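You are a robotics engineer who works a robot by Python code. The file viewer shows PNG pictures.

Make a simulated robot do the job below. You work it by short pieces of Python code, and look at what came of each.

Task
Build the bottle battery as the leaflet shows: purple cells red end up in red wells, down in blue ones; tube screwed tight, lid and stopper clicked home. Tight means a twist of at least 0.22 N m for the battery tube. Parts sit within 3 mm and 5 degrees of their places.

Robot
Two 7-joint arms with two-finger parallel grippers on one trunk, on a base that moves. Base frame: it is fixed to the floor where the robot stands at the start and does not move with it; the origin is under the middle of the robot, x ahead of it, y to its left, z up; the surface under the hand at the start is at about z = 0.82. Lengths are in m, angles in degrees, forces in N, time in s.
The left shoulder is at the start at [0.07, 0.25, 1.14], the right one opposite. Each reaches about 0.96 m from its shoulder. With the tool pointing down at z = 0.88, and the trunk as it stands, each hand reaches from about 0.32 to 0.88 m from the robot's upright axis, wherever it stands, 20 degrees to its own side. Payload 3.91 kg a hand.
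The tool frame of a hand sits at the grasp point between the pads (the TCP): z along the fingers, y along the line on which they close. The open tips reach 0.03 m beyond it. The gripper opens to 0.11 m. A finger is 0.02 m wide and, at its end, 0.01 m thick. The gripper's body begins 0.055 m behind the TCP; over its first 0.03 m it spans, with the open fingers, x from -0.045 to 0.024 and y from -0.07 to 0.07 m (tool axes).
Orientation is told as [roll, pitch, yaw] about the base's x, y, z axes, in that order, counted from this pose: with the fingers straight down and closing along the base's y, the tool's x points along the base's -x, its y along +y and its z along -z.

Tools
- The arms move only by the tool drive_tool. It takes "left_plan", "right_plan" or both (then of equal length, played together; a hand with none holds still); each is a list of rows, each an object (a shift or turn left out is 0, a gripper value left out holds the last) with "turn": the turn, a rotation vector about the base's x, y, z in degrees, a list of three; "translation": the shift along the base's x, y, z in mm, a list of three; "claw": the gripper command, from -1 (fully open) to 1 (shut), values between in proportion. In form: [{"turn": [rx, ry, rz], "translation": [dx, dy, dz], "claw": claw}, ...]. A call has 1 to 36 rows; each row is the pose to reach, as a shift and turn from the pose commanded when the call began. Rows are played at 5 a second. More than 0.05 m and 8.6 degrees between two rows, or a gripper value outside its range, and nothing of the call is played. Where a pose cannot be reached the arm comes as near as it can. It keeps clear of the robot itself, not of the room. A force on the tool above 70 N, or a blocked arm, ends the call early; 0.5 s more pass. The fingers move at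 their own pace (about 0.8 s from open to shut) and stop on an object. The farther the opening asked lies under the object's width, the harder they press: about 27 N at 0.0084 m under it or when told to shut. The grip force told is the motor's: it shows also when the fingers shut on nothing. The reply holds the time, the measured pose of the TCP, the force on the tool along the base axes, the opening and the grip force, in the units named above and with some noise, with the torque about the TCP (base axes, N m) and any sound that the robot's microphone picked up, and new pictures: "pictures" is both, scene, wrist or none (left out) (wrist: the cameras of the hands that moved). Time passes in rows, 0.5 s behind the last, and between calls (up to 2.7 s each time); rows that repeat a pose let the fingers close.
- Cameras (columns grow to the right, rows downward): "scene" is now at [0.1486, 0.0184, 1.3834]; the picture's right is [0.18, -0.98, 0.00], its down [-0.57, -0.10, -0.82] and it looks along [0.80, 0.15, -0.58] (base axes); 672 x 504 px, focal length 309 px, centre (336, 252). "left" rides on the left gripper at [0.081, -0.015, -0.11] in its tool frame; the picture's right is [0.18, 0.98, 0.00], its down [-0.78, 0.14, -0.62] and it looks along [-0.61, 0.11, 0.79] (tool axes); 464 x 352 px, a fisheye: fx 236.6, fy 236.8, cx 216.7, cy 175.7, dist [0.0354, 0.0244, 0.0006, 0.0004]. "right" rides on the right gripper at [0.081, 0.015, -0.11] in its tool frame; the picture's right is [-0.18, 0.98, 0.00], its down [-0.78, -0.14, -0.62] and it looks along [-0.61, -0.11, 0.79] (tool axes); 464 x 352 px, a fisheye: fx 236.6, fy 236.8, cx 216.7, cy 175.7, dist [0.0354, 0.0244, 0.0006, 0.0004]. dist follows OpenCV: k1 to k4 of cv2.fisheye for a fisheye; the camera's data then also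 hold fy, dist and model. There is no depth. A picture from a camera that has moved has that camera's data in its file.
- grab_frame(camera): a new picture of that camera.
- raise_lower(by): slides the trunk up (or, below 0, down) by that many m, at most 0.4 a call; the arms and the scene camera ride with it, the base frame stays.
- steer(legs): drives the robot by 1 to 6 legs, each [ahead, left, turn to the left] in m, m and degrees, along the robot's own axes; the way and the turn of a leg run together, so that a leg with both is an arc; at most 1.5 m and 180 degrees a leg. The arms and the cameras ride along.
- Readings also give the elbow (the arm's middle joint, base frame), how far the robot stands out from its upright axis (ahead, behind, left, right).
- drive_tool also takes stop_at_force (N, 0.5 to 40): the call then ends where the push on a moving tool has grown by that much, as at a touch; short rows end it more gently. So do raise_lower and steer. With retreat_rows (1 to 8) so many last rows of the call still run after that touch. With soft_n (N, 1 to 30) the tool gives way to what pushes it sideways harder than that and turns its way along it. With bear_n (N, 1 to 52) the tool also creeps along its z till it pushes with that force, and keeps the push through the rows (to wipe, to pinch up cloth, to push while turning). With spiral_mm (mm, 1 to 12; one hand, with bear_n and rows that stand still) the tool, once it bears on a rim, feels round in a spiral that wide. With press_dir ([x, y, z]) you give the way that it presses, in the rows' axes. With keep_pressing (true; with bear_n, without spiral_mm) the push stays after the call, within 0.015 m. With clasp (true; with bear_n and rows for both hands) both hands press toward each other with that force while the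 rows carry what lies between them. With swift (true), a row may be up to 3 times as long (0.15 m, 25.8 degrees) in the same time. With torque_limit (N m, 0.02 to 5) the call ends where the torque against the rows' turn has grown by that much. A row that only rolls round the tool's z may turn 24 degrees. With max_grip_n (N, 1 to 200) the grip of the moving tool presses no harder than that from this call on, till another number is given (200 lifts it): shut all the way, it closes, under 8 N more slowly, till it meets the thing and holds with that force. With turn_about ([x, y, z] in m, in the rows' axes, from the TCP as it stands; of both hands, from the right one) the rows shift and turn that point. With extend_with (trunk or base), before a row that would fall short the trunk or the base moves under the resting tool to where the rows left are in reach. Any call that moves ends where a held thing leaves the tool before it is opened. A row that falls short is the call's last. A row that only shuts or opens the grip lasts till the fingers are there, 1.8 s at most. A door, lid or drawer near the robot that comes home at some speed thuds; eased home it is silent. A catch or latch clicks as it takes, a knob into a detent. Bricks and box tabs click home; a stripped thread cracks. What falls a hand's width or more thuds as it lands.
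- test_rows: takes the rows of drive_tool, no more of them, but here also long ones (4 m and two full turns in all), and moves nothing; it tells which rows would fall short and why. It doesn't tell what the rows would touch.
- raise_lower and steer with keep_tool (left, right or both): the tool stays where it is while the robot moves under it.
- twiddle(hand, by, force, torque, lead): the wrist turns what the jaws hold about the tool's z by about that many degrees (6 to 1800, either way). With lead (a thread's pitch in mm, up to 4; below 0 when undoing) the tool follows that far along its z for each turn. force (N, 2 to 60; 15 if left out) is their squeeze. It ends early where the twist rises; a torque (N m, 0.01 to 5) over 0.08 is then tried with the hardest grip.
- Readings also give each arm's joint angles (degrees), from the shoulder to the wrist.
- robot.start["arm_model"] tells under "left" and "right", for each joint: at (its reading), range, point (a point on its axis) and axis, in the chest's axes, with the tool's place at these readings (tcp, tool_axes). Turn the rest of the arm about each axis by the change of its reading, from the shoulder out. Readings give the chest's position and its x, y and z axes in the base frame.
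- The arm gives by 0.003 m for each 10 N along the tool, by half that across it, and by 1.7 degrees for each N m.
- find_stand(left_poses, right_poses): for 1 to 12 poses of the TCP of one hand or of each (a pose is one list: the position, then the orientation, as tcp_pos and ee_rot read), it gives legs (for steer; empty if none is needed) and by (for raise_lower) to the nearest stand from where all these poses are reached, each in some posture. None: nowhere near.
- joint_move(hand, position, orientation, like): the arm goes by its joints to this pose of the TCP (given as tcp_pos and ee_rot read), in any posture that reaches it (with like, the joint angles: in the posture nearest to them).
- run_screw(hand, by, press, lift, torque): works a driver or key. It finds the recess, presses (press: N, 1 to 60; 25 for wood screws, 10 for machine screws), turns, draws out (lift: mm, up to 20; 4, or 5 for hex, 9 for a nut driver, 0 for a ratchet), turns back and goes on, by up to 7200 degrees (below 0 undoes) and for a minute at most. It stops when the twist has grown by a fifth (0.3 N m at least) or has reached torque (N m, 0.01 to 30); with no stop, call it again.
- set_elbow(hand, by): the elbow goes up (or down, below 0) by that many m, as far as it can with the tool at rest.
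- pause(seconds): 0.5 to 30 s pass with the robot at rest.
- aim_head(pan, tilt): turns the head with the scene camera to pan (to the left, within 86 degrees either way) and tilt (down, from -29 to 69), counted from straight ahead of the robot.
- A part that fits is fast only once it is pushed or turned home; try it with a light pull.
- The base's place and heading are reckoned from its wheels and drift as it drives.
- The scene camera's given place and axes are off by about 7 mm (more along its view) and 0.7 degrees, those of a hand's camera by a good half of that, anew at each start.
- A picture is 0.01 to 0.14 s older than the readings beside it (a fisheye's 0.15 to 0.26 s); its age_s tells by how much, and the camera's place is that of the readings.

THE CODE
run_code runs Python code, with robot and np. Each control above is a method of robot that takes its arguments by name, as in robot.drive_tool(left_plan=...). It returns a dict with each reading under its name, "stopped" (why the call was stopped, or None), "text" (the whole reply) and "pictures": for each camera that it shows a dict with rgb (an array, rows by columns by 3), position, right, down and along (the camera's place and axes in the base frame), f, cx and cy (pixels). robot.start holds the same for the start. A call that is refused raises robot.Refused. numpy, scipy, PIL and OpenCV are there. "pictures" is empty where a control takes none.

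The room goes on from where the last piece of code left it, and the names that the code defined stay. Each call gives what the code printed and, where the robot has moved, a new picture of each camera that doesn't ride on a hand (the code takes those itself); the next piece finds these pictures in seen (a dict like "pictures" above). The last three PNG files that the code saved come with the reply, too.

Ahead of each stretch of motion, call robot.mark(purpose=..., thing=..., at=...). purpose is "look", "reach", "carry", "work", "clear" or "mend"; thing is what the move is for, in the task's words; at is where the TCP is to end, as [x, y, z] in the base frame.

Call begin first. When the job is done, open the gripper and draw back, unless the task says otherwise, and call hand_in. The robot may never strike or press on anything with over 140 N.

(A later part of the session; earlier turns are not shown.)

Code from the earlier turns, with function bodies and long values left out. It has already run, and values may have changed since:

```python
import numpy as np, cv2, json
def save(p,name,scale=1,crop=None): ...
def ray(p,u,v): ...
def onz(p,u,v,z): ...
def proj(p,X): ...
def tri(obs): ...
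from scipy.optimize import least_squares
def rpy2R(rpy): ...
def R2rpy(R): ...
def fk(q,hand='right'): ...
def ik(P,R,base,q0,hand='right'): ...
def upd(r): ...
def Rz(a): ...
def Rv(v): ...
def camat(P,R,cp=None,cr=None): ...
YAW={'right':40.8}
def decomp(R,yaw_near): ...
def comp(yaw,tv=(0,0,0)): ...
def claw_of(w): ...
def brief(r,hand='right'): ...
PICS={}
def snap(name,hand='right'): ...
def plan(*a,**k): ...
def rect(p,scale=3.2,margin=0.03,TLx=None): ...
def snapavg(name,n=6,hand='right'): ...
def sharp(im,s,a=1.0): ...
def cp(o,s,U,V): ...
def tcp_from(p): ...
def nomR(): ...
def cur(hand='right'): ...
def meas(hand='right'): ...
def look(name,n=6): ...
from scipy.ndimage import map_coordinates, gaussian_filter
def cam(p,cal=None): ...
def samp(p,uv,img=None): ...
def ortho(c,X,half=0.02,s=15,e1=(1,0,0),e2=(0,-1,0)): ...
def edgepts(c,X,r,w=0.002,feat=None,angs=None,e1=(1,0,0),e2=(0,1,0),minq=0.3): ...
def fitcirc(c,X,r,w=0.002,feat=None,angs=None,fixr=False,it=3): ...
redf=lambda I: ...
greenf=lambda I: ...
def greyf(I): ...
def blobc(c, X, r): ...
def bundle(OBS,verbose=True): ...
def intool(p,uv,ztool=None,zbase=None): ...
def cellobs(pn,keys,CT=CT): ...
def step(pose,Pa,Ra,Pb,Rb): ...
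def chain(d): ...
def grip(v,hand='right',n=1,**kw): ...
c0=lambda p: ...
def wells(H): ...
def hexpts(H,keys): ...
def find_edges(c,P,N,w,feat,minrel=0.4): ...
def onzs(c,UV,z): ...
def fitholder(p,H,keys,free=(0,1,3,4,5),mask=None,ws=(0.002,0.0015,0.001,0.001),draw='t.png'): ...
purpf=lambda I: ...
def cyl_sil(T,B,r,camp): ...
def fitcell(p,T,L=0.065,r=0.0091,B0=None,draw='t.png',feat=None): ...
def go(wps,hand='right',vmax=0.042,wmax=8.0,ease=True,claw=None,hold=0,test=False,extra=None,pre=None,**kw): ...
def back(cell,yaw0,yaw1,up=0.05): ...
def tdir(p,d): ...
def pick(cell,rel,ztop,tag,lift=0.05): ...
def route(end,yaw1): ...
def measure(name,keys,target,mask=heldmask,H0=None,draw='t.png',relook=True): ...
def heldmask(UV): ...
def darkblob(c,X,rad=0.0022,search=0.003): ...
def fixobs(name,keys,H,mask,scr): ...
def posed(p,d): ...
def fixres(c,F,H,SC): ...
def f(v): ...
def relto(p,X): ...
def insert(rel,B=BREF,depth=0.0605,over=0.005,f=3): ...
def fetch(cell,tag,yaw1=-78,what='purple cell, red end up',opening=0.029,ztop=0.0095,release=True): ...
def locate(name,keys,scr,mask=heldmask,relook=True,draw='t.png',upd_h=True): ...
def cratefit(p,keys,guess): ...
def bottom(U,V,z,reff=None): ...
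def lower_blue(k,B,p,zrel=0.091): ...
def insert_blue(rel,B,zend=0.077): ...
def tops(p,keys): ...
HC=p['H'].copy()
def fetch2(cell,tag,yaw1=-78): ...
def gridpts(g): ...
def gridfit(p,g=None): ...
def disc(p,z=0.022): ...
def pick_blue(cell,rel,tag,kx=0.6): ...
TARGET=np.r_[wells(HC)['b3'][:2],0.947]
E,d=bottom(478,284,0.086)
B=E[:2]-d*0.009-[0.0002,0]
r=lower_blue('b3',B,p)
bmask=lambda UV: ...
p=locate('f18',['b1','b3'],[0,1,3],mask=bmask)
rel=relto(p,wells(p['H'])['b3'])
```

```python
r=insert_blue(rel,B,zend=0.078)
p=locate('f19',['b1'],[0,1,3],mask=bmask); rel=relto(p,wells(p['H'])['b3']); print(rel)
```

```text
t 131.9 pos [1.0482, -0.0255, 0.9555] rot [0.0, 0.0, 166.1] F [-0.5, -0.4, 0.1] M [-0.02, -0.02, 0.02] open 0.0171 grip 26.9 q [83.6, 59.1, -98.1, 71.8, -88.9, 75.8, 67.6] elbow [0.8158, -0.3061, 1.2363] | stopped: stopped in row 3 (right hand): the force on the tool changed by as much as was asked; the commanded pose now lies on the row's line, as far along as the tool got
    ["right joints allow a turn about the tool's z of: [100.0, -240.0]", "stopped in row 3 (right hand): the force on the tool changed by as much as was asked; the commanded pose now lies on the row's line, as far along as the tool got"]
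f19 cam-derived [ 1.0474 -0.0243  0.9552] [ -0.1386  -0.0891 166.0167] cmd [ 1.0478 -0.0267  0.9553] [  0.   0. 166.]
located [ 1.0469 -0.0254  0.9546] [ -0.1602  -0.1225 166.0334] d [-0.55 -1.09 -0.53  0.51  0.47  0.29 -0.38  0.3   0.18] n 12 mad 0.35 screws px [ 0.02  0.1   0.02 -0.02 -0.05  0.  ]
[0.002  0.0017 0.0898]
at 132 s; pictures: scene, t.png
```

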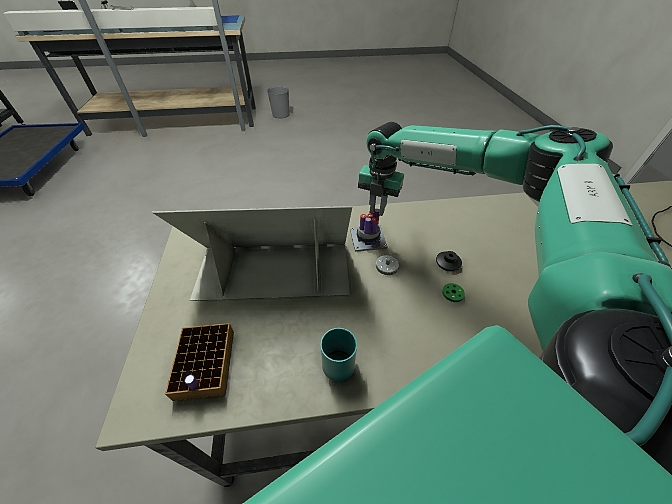

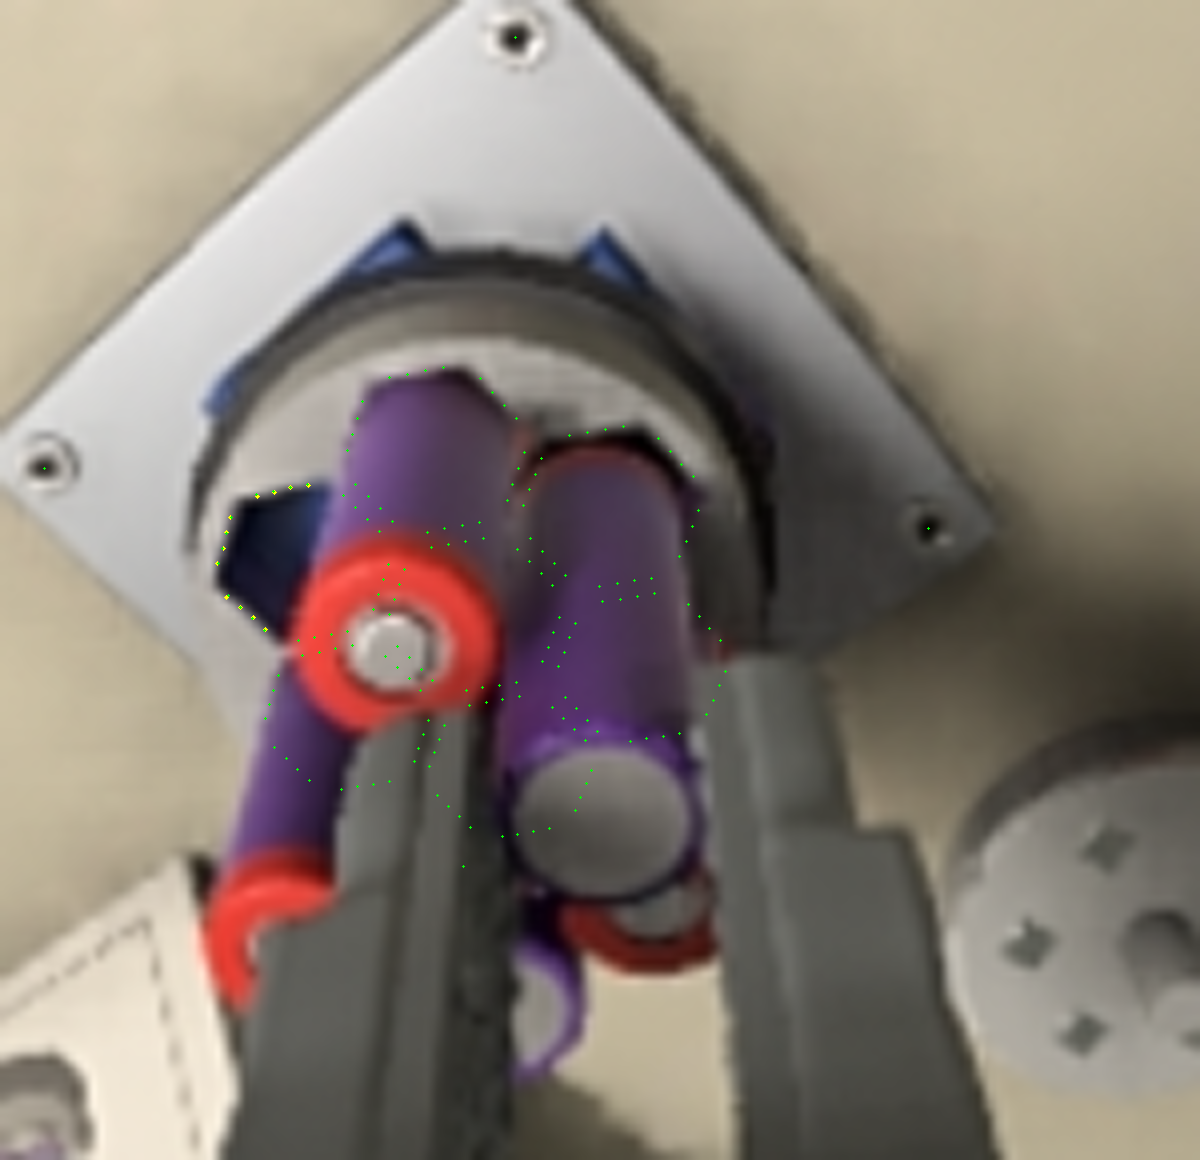

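```python
yaw=YAW['right']; P=cur()[0]+tdir(None,[0.0005,0.0013])
r=go([(P+[0,0,0.0005],yaw),(P+[0,0,-0.0115],yaw)],vmax=0.002,ease=False,stop_at_force=2.5)
p=locate('f20',['b1'],[0,1,3],mask=bmask); rel=relto(p,wells(p['H'])['b3']); print(rel)
```

```text
t 133.9 pos [1.047, -0.0275, 0.947] rot [0.0, 0.0, 166.1] F [0.0, -1.0, 0.6] M [-0.06, 0.03, -0.03] open 0.0171 grip 27.0 q [82.8, 59.0, -98.1, 71.4, -89.0, 75.1, 67.4] elbow [0.8187, -0.3041, 1.2354] | stopped: stopped in row 7 (right hand): the force on the tool changed by as much as was asked; the commanded pose now lies on the row's line, as far along as the tool got
    ["right joints allow a turn about the tool's z of: [100.0, -240.0]", "stopped in row 7 (right hand): the force on the tool changed by as much as was asked; the commanded pose now lies on the row's line, as far along as the tool got"]
f20 cam-derived [ 1.0482 -0.0258  0.9473] [  0.003    0.0219 166.0014] cmd [ 1.048  -0.0281  0.9471] [  0.   0. 166.]
located [ 1.0469 -0.0262  0.9468] [  0.0022  -0.0253 166.0234] d [-1.31 -0.47 -0.52  0.21  0.8   0.38 -0.25  0.43  0.19] n 13 mad 0.44 screws px [ 0.11  0.1  -0.05 -0.13 -0.07  0.1 ]
[0.0017 0.0004 0.0819]
at 134 s; pictures: scene, t.png
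```

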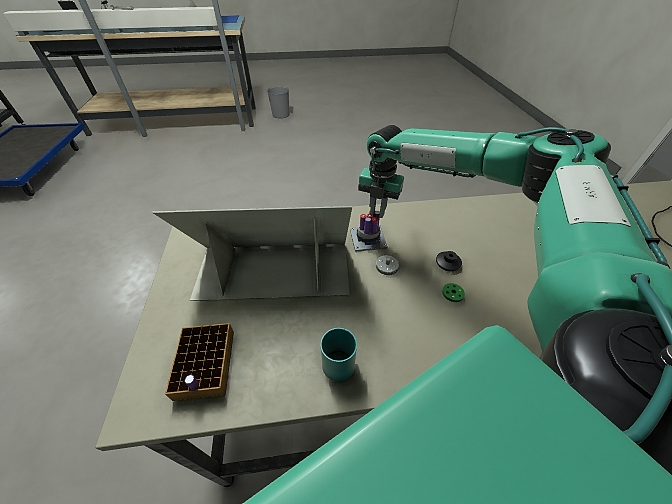

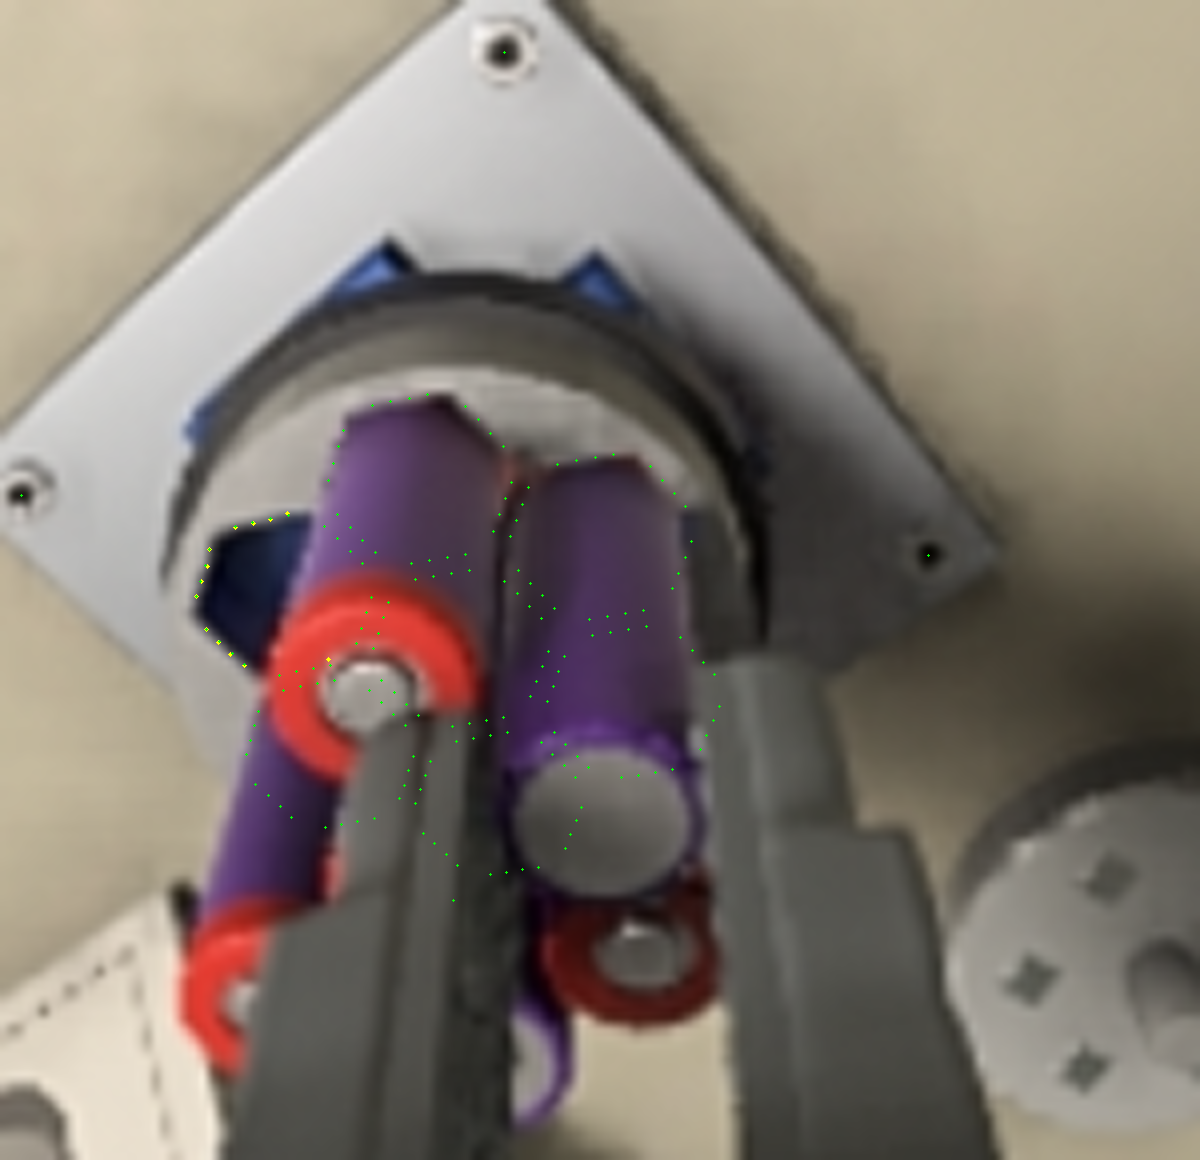

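```python
robot.mark(purpose='clear',thing='purple cell, red end down',at=[float(x) for x in cur()[0]+[0,0,0.04]])
r=grip(claw_of(0.024))
p=locate('f21',['b1'],[0,1,3],mask=bmask)
w=wells(p['H'])['b3']; X,r_=blobc(cam(p),np.r_[w[:2],0.9150],0.0072); print((X-w)*1000,r_)
assert np.linalg.norm((X-w)[:2])<0.0025
rel=fetch2('W3','8')
```

```text
t 134.5 pos [1.0472, -0.0279, 0.947] rot [0.0, 0.0, 166.1] F [0.2, -0.9, 2.4] M [0.04, 0.0, 0.01] open 0.0243 grip 0.0 q [82.8, 59.1, -98.1, 71.4, -89.0, 75.1, 67.3] elbow [0.8187, -0.3041, 1.2354] | stopped: None
    ["right joints allow a turn about the tool's z of: [100.0, -240.0]"]
f21 cam-derived [ 1.0483 -0.0262  0.9473] [ -0.0011   0.0097 166.0066] cmd [ 1.048  -0.0281  0.9471] [  0.   0. 166.]
located [ 1.047  -0.0269  0.9471] [ -0.0123  -0.0367 165.9877] d [-1.34 -0.75 -0.22  0.38  0.74 -0.33 -0.32  0.48  0.17] n 12 mad 0.27 screws px [ 0.05  0.14  0.02 -0.17 -0.12  0.11]
[-0.2117  0.4372 50.1323] 0.007437094068329364
t 139.8 pos [0.5296, 0.3065, 0.94] rot [-0.1, 0.1, -78.4] F [0.0, 0.2, 0.4] M [0.01, 0.02, -0.01] open 0.0289 grip 0.1 q [81.6, 10.0, -100.7, 100.0, -100.6, 79.4, 31.1] elbow [0.7569, 0.0182, 1.2033] | stopped: None
    ["right joints allow a turn about the tool's z of: [160.0, -200.0]"]
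c8 cam-derived [0.53   0.3057 0.9418] [ -0.0698  -0.0323 -78.486 ] cmd [0.5293 0.3061 0.942 ] [  0.   0. -78.]
c8 W3 [0.5292 0.305  0.889 ] [-0.12 -1.07  0.  ] 7.15
rel [-0.0003 -0.0008  0.0523]
at 140 s; pictures: scene, t.png, r.png
```

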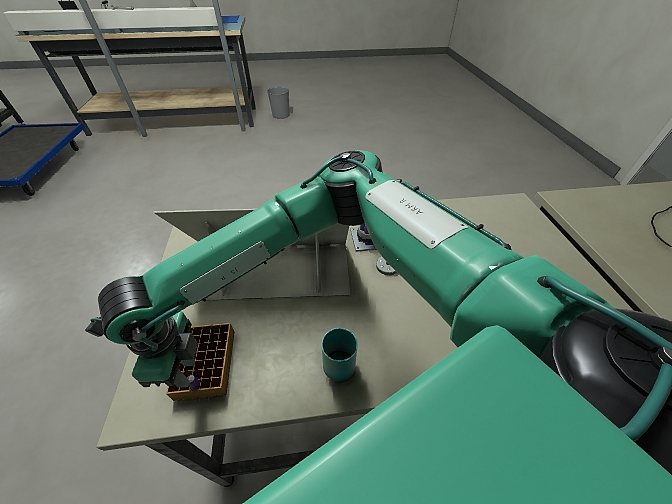

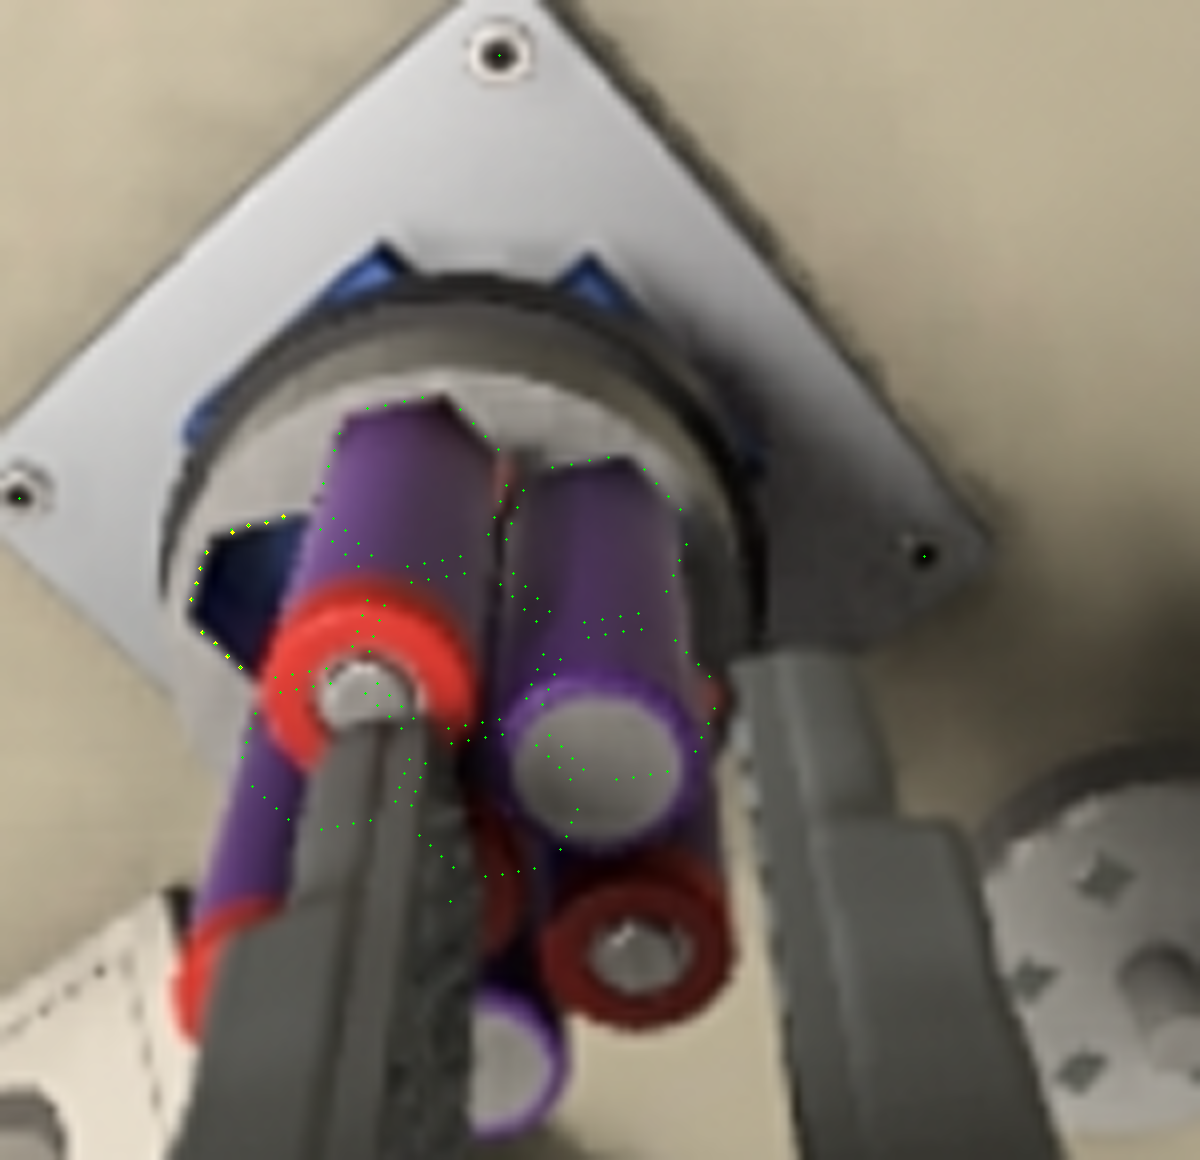

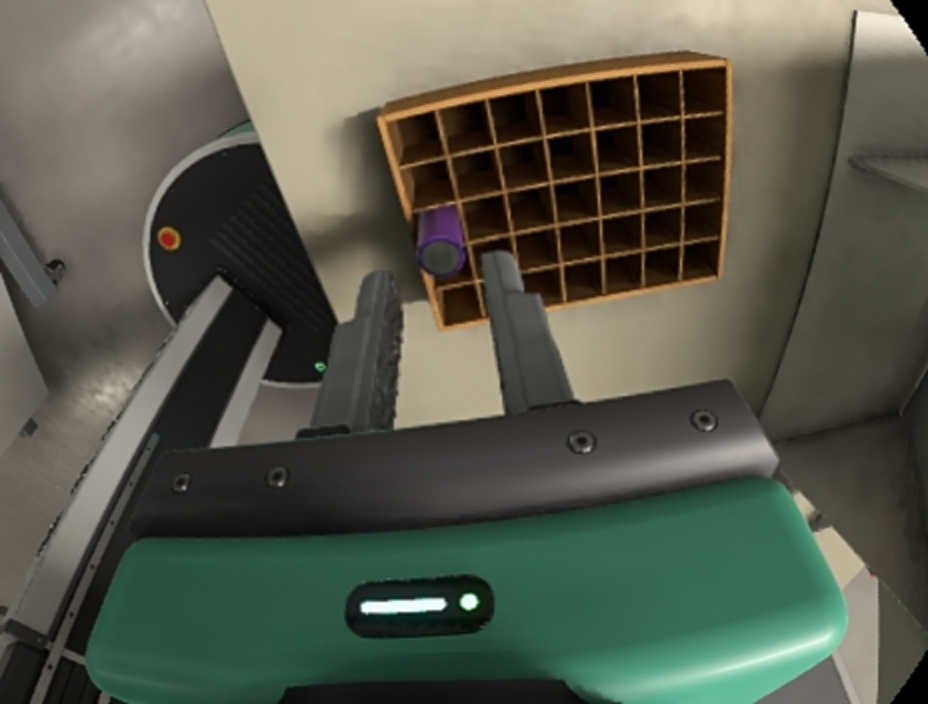

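```python
TARGET=np.r_[wells(HC)['b1'][:2],0.947]
r=pick_blue('W3',rel,'8')
assert r['stopped'] is None and r['right_opening']>0.014
r=go(route(np.r_[TARGET[:2],1.014],-134),hold=1)
p=locate('f22',['b1'],[0,1,2],mask=bmask); rel=relto(p,wells(p['H'])['b1']); print(rel)
```

```text
t 141.1 pos [0.5296, 0.307, 0.9101] rot [-0.2, 0.1, -78.5] F [-0.1, 1.4, -0.4] M [-0.02, -0.01, 0.0] open 0.0289 grip 0.1 q [79.1, 9.4, -102.5, 98.2, -103.1, 77.4, 30.8] elbow [0.7538, 0.0226, 1.1858] | stopped: None
    ["right joints allow a turn about the tool's z of: [160.0, -200.0]"]
g8 cam-derived [0.5282 0.3067 0.9108] [ -0.168    0.0693 -78.5681] cmd [0.5284 0.3057 0.9105] [  0.   0. -78.]
in tool [ 0.0001 -0.0006  0.022 ] 0.007344247476591922 z by grid 0.9118478813896229 88 0.08425144138864563
t 141.8 pos [0.5295, 0.3069, 0.9096] rot [-0.2, 0.1, -78.1] F [0.1, -0.1, 1.4] M [0.01, 0.0, 0.02] open 0.0169 grip 26.9 q [79.0, 9.3, -102.6, 98.0, -103.0, 77.4, 30.4] elbow [0.7538, 0.0226, 1.1858] | stopped: None
    ["right joints allow a turn about the tool's z of: [160.0, -200.0]"]
t 144.3 pos [0.5284, 0.306, 0.9568] rot [-0.1, 0.0, -78.2] F [0.4, 0.6, -0.8] M [0.01, -0.02, 0.04] open 0.0169 grip 26.8 q [83.5, 10.0, -100.1, 100.9, -98.6, 80.1, 31.3] elbow [0.7593, 0.0234, 1.2157] | stopped: None
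    ["right joints allow a turn about the tool's z of: [140.0, -200.0]"]
h8 cam-derived [0.5269 0.3062 0.9589] [ -0.2176  -0.0508 -78.1944] cmd [0.5276 0.3055 0.9598] [  0.   0. -78.]
t 149.3 pos [1.0592, 0.0097, 1.012] rot [-0.1, 0.1, -134.2] F [-0.7, -1.0, -0.1] M [0.02, -0.06, -0.04] open 0.0169 grip 27.1 q [87.4, 55.4, -95.1, 68.4, -88.8, 82.4, 8.2] elbow [0.8219, -0.2789, 1.2497] | stopped: None
    ["right joints allow a turn about the tool's z of: [160.0, -180.0]"]
f22 cam-derived [1.0577 0.0089 1.0139] [  -0.049     0.0623 -134.351 ] cmd [1.0571 0.0072 1.014 ] [   0.    0. -134.]
located [1.059  0.0081 1.0137] [  -0.0841    0.058  -134.2255] d [ 1.38 -0.83 -0.19  0.37  0.49  2.19 -0.28  0.04  0.05] n 18 mad 0.22 screws px [ 0.06 -0.01 -0.13 -0.14  0.03  0.32]
[-0.0024 -0.0008  0.1489]
at 149 s; pictures: scene, r1.png, r2.png, t.png
```

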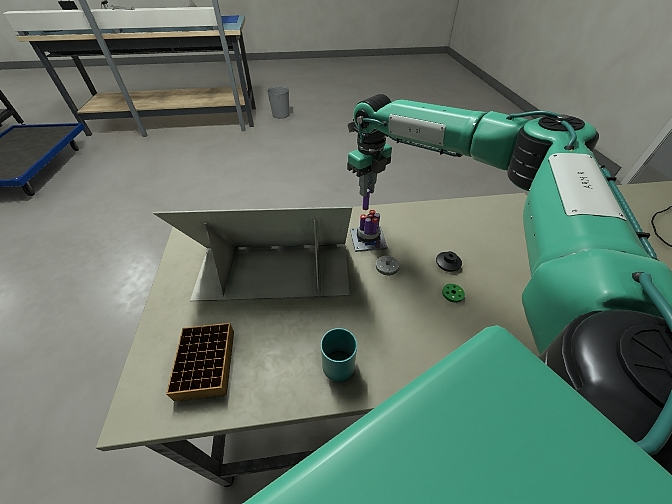

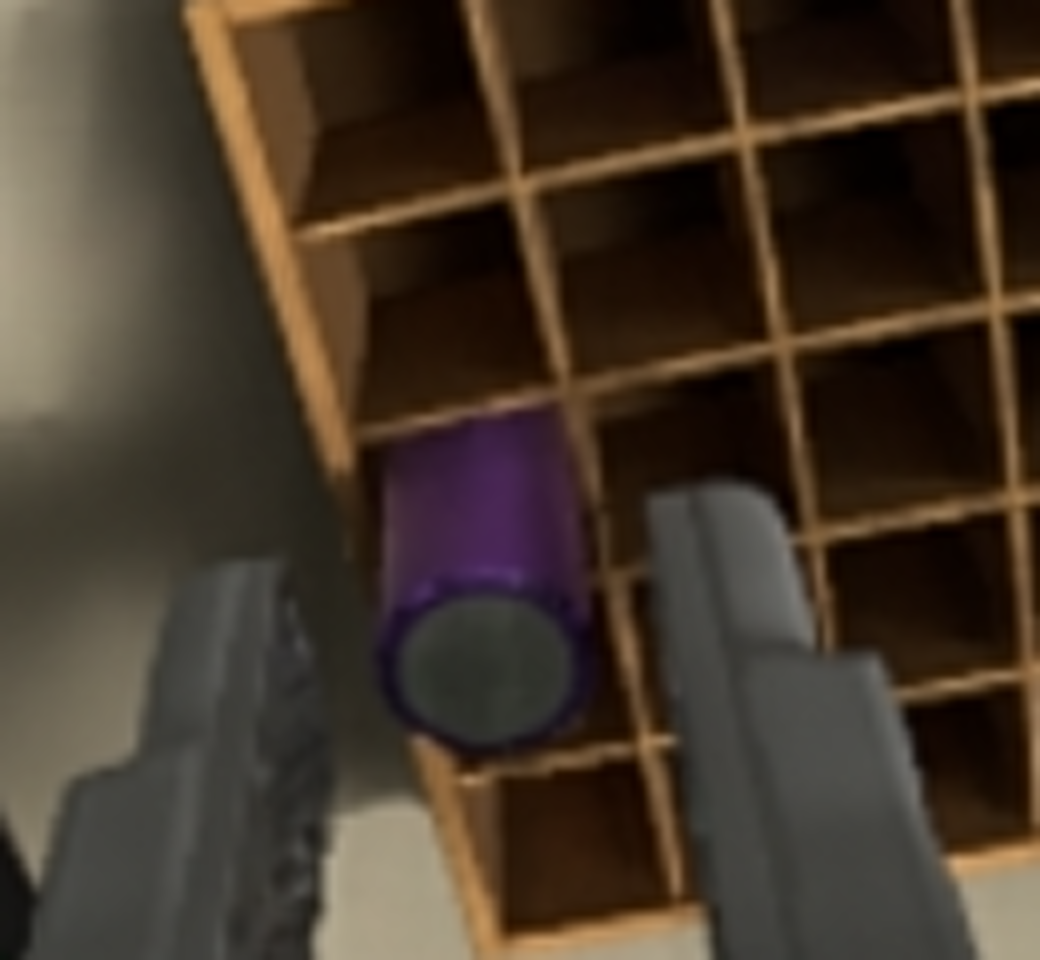

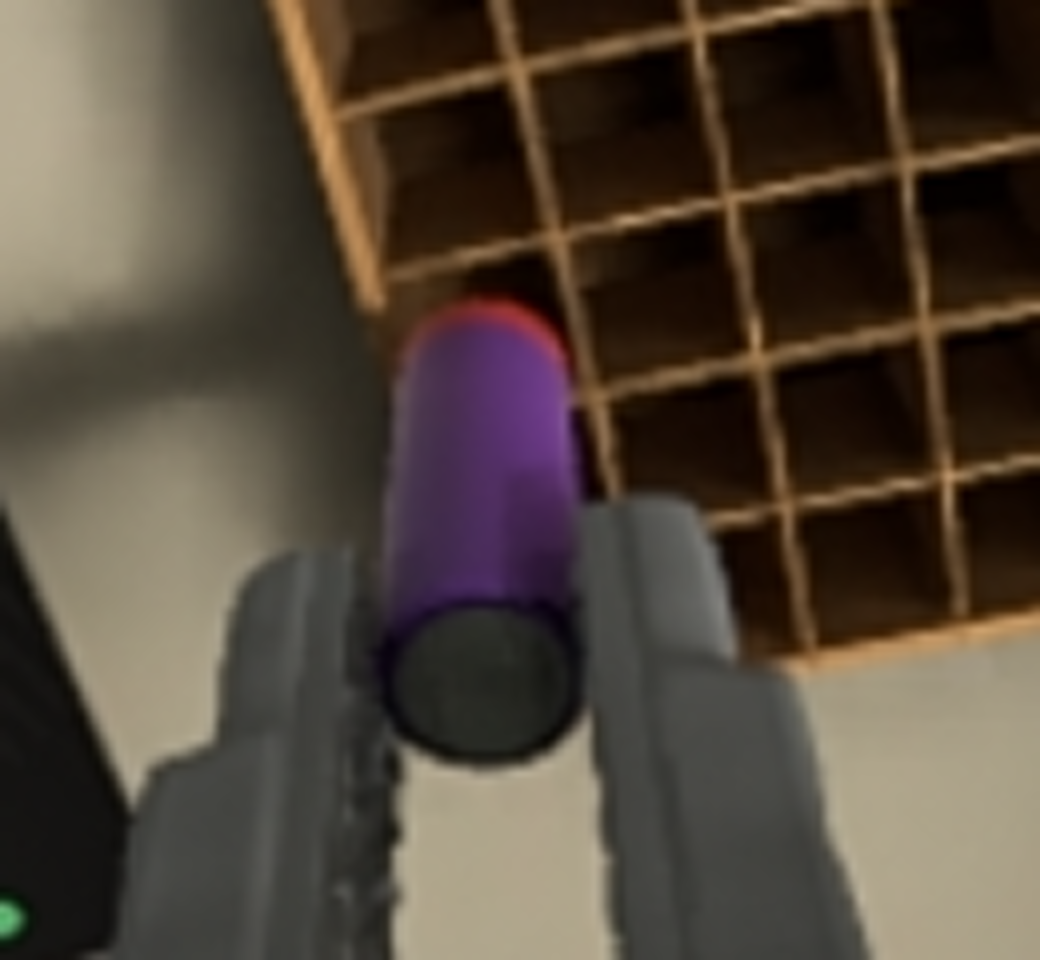

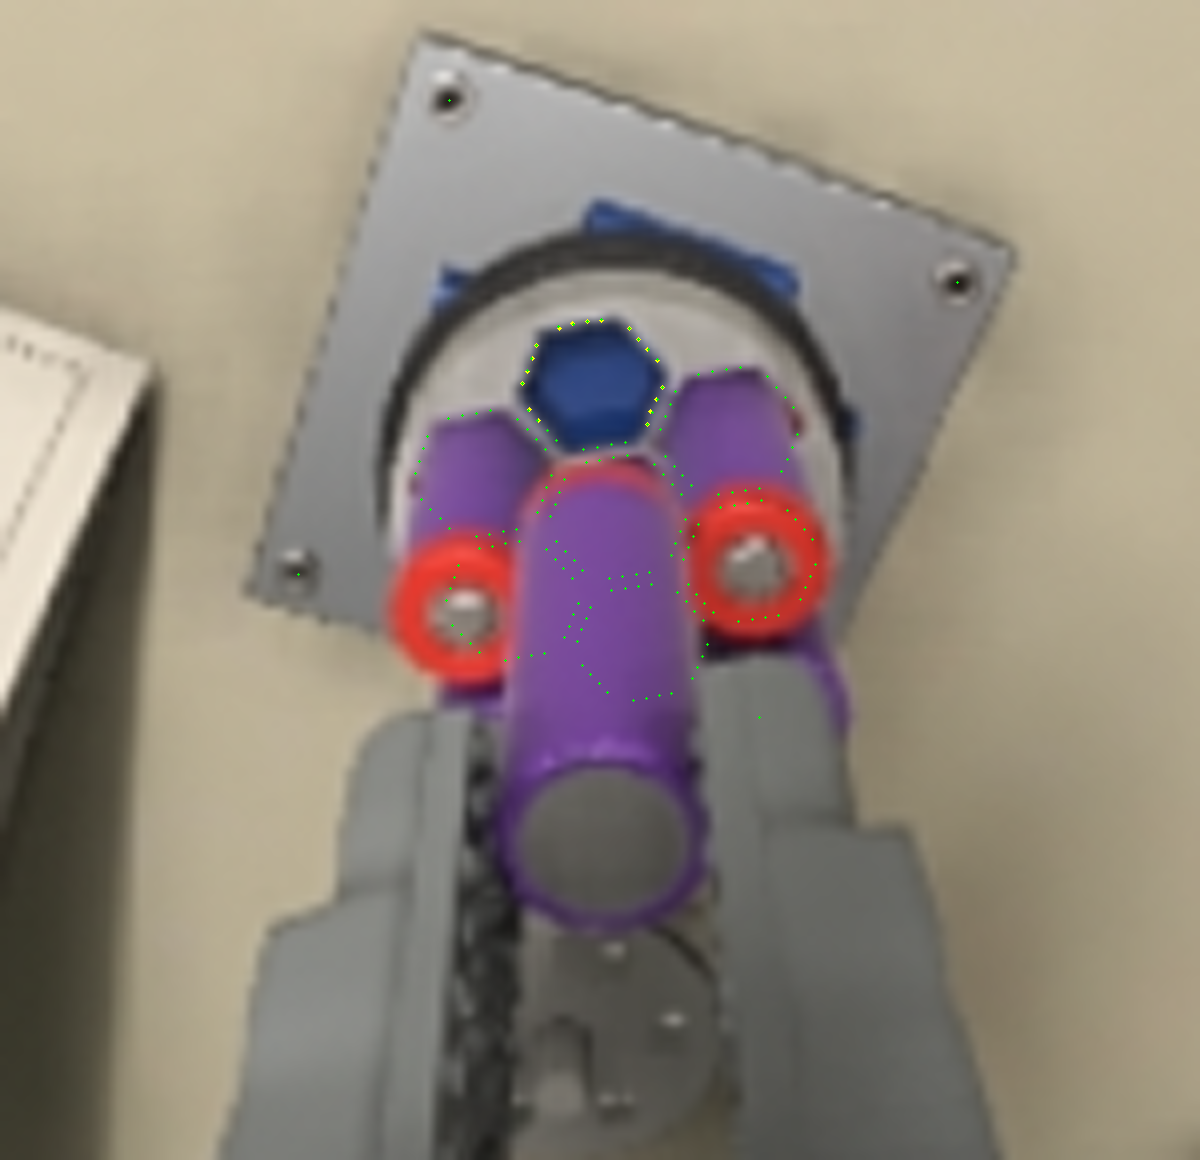

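```python
E,d=bottom(485,298,0.086); B=E[:2]-d*0.009-[0.0002,0]; print(B)
r=lower_blue('b1',B,p,zrel=0.092)
bmask=lambda UV:heldmask(UV)|((UV[:,1]>100)&(UV[:,0]>207)&(UV[:,0]<233))
p=locate('f23',['b1'],[0,1,2],mask=bmask); rel=relto(p,wells(p['H'])['b1']); print(rel)
```

```text
[0.0001 0.001 ]
t 152.1 pos [1.0576, 0.0084, 0.9558] rot [-0.1, 0.1, -134.2] F [-0.2, 0.4, -0.5] M [0.02, -0.01, -0.02] open 0.0169 grip 27.4 q [82.2, 54.2, -95.5, 66.5, -89.6, 77.0, 7.5] elbow [0.8186, -0.2726, 1.2282] | stopped: None
    ["right joints allow a turn about the tool's z of: [160.0, -170.0]"]
f23 cam-derived [1.0572 0.0079 0.9562] [   0.0183    0.0716 -134.3502] cmd [1.0573 0.0083 0.9569] [   0.    0. -134.]
located [1.0567 0.0089 0.9584] [  -0.024     0.0504 -134.302 ] d [-0.49  0.98  2.22  0.25  0.79  0.84  0.    0.    0.  ] n 0 mad 0.32 screws px [-0.01 -0.14 -0.04  0.    0.05  0.18]
[-0.0011  0.0015  0.0935]
at 152 s; pictures: scene, t.png
```

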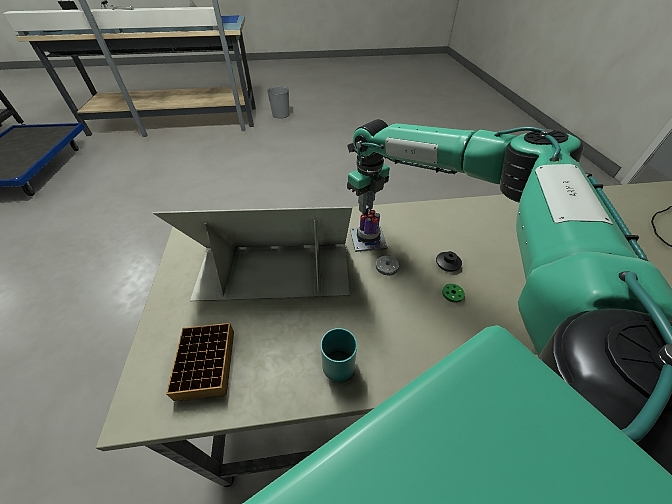

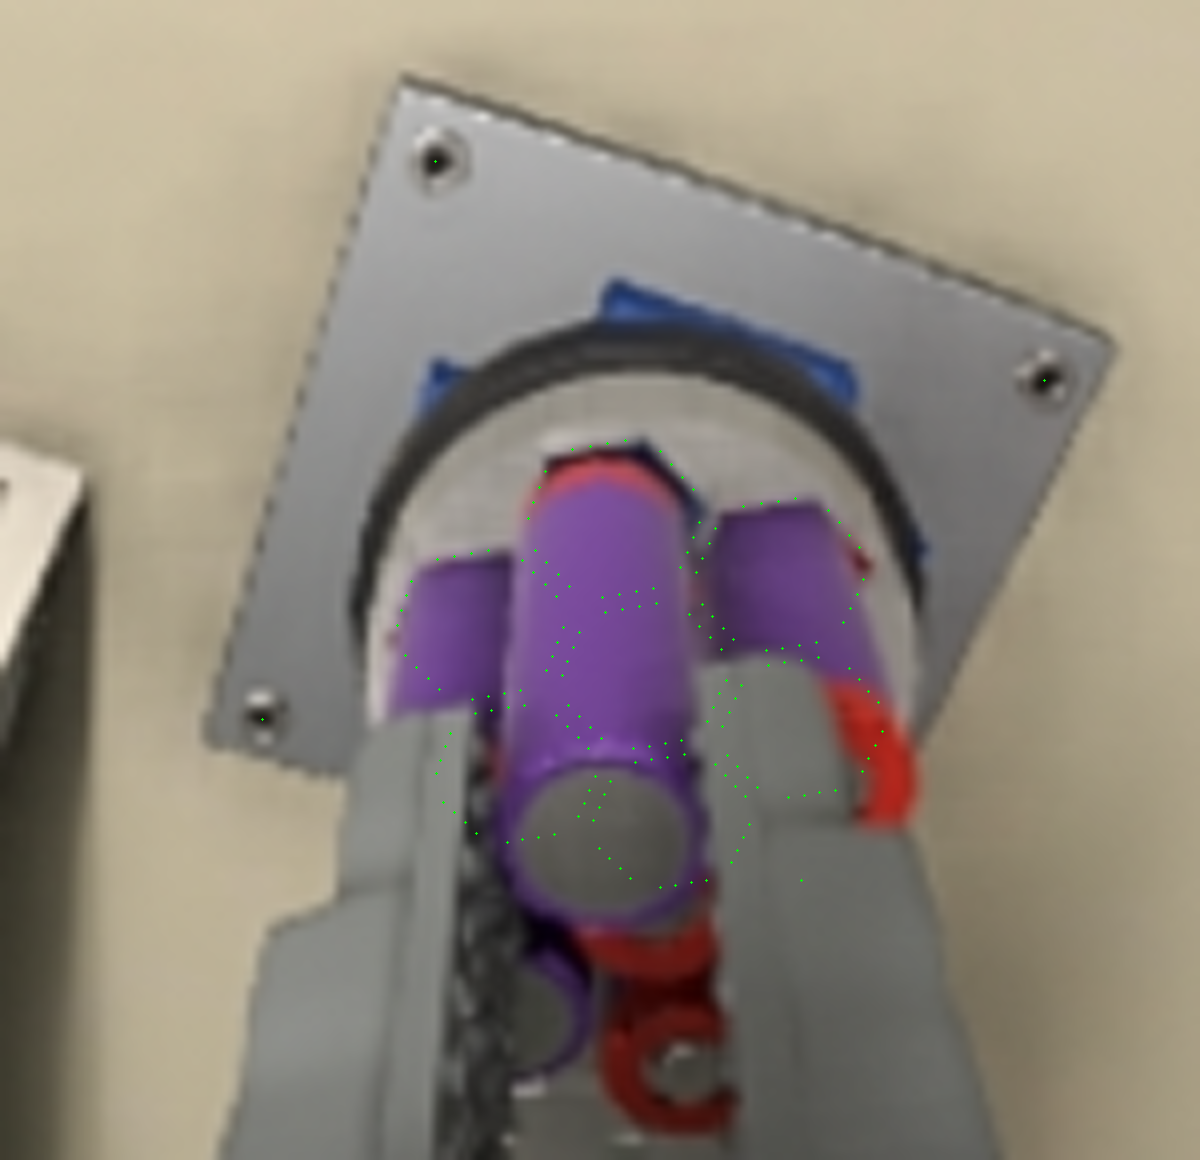

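```python
r=insert_blue(rel+[-0.0002,-0.0002,0],np.array([0.0,0.0006]),zend=0.078)
p=locate('f24',[],[0,1,2],mask=bmask); rel=relto(p,wells(p['H'])['b1']); print(rel)
```

```text
t 153.8 pos [1.0576, 0.0076, 0.9465] rot [0.0, 0.0, -134.2] F [0.4, -0.9, 1.1] M [-0.07, 0.03, 0.01] open 0.0169 grip 26.8 q [81.4, 54.0, -95.5, 66.1, -89.7, 76.4, 7.5] elbow [0.8238, -0.2726, 1.2255] | stopped: stopped in row 6 (right hand): the force on the tool changed by as much as was asked; the commanded pose now lies on the row's line, as far along as the tool got
    ["right joints allow a turn about the tool's z of: [160.0, -170.0]", "stopped in row 6 (right hand): the force on the tool changed by as much as was asked; the commanded pose now lies on the row's line, as far along as the tool got"]
f24 cam-derived [1.0569 0.0066 0.9478] [  -0.0345   -0.0173 -134.3228] cmd [1.0569 0.0068 0.9472] [   0.    0. -134.]
located [1.0566 0.0078 0.9471] [  -0.0871   -0.0278 -134.2978] d [-0.33  1.2  -0.72  0.51  0.78  0.44  0.    0.    0.  ] n 0 mad 0.42 screws px [ 0.07 -0.02 -0.07 -0.06 -0.02  0.09]
[-0.      0.0009  0.0822]
at 154 s; pictures: scene, t.png
```

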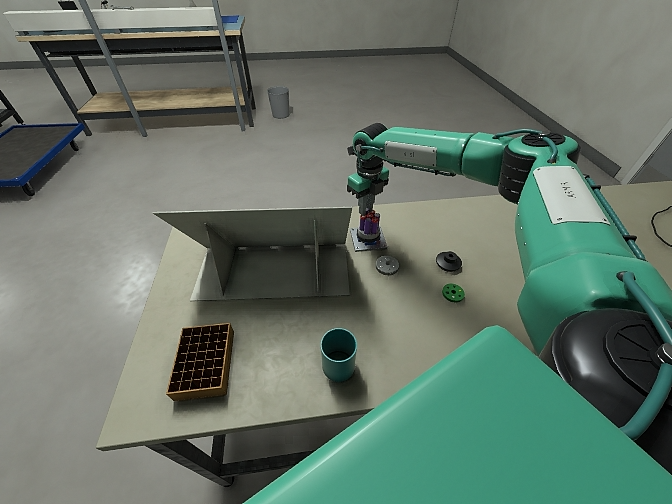

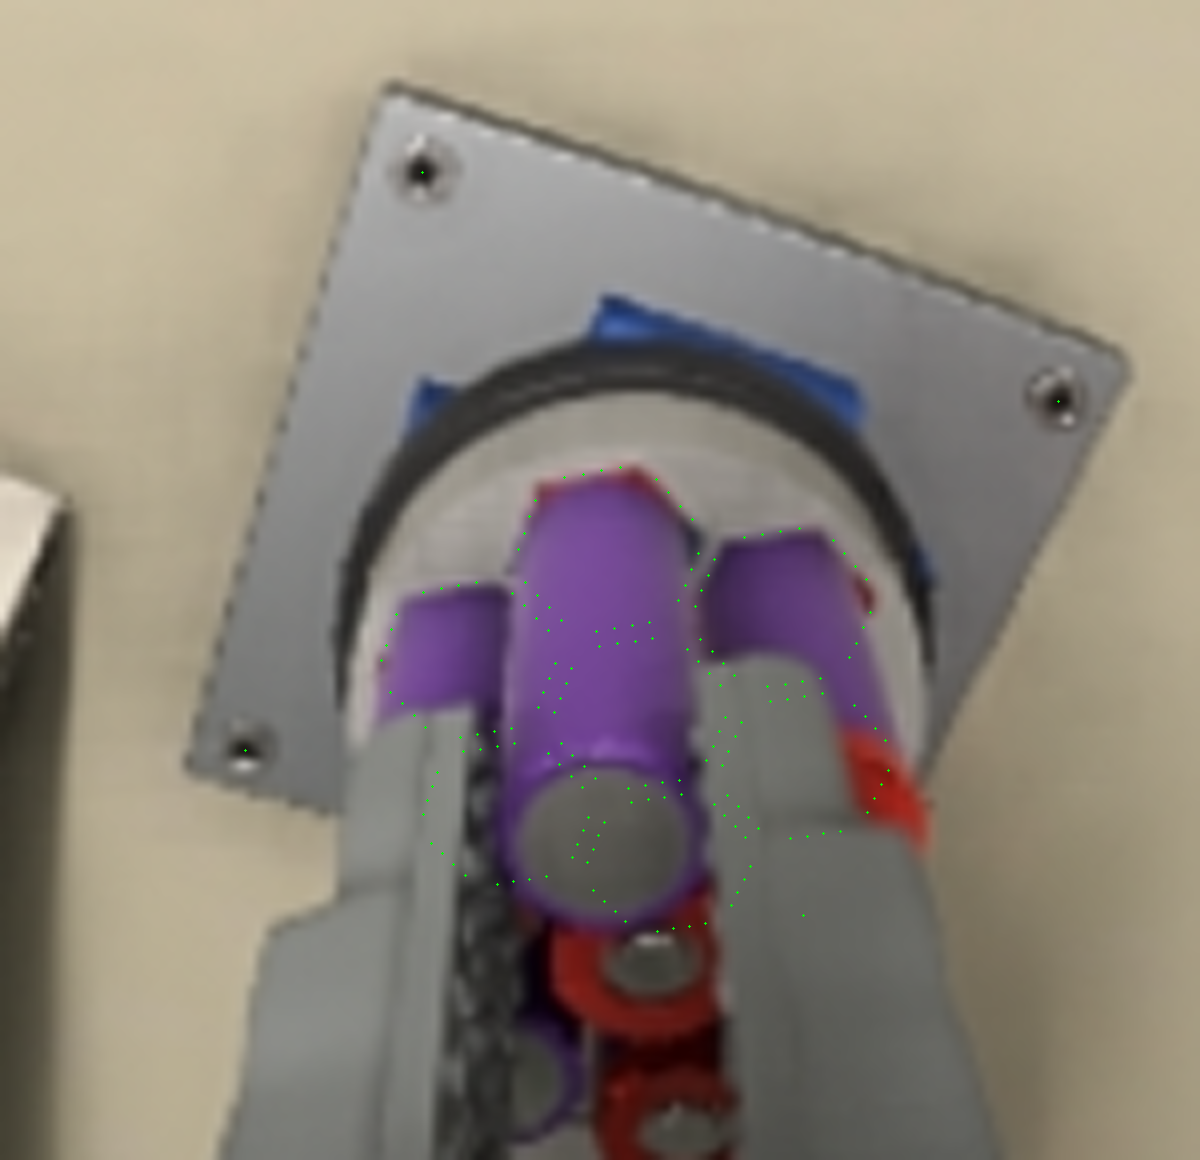

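```python
robot.mark(purpose='clear',thing='purple cell, red end down',at=[float(x) for x in cur()[0]+[0,0,0.04]])
r=grip(claw_of(0.024))
p=locate('f25',[],[0,1,2],mask=bmask,draw=None)
w=wells(p['H'])['b1']; X,r_=blobc(cam(p),np.r_[w[:2],0.9150],0.0072); print((X-w)*1000,r_)
GP=np.array([0.943,-0.055,0.833])
tl=[]
for n in ('f13','f17','f20','leaf1','f14','rr1'):
    t=ortho(cam(PICS[n]),GP,0.05,5); cv2.putText(t,n,(5,20),0,0.7,(255,0,0),2); cv2.circle(t,(250,250),2,(0,255,0),-1); tl.append(t)
save(np.vstack([np.hstack(tl[:3]),np.hstack(tl[3:])]),'t.png')
save(p,'r2.png',8,(145,65,295,210))
```

```text
t 154.5 pos [1.0578, 0.0076, 0.9466] rot [0.0, -0.1, -134.3] F [0.1, 1.0, 0.3] M [0.03, 0.0, 0.02] open 0.0237 grip 0.0 q [81.4, 54.0, -95.5, 66.1, -89.7, 76.4, 7.4] elbow [0.8238, -0.2726, 1.2255] | stopped: None
    ["right joints allow a turn about the tool's z of: [160.0, -170.0]"]
f25 cam-derived [1.057  0.0066 0.9479] [  -0.0458   -0.0577 -134.3052] cmd [1.0569 0.0068 0.9472] [   0.    0. -134.]
located [1.0566 0.0079 0.9473] [  -0.0898   -0.0647 -134.2951] d [-0.42  1.33 -0.58  0.45  0.63  0.18  0.    0.    0.  ] n 0 mad 0.31 screws px [ 0.06 -0.02 -0.05 -0.04 -0.02  0.06]
[-0.4273 -0.2121 50.1323] 0.0071099290980766285
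at 155 s; pictures: scene, t.png, r2.png
```

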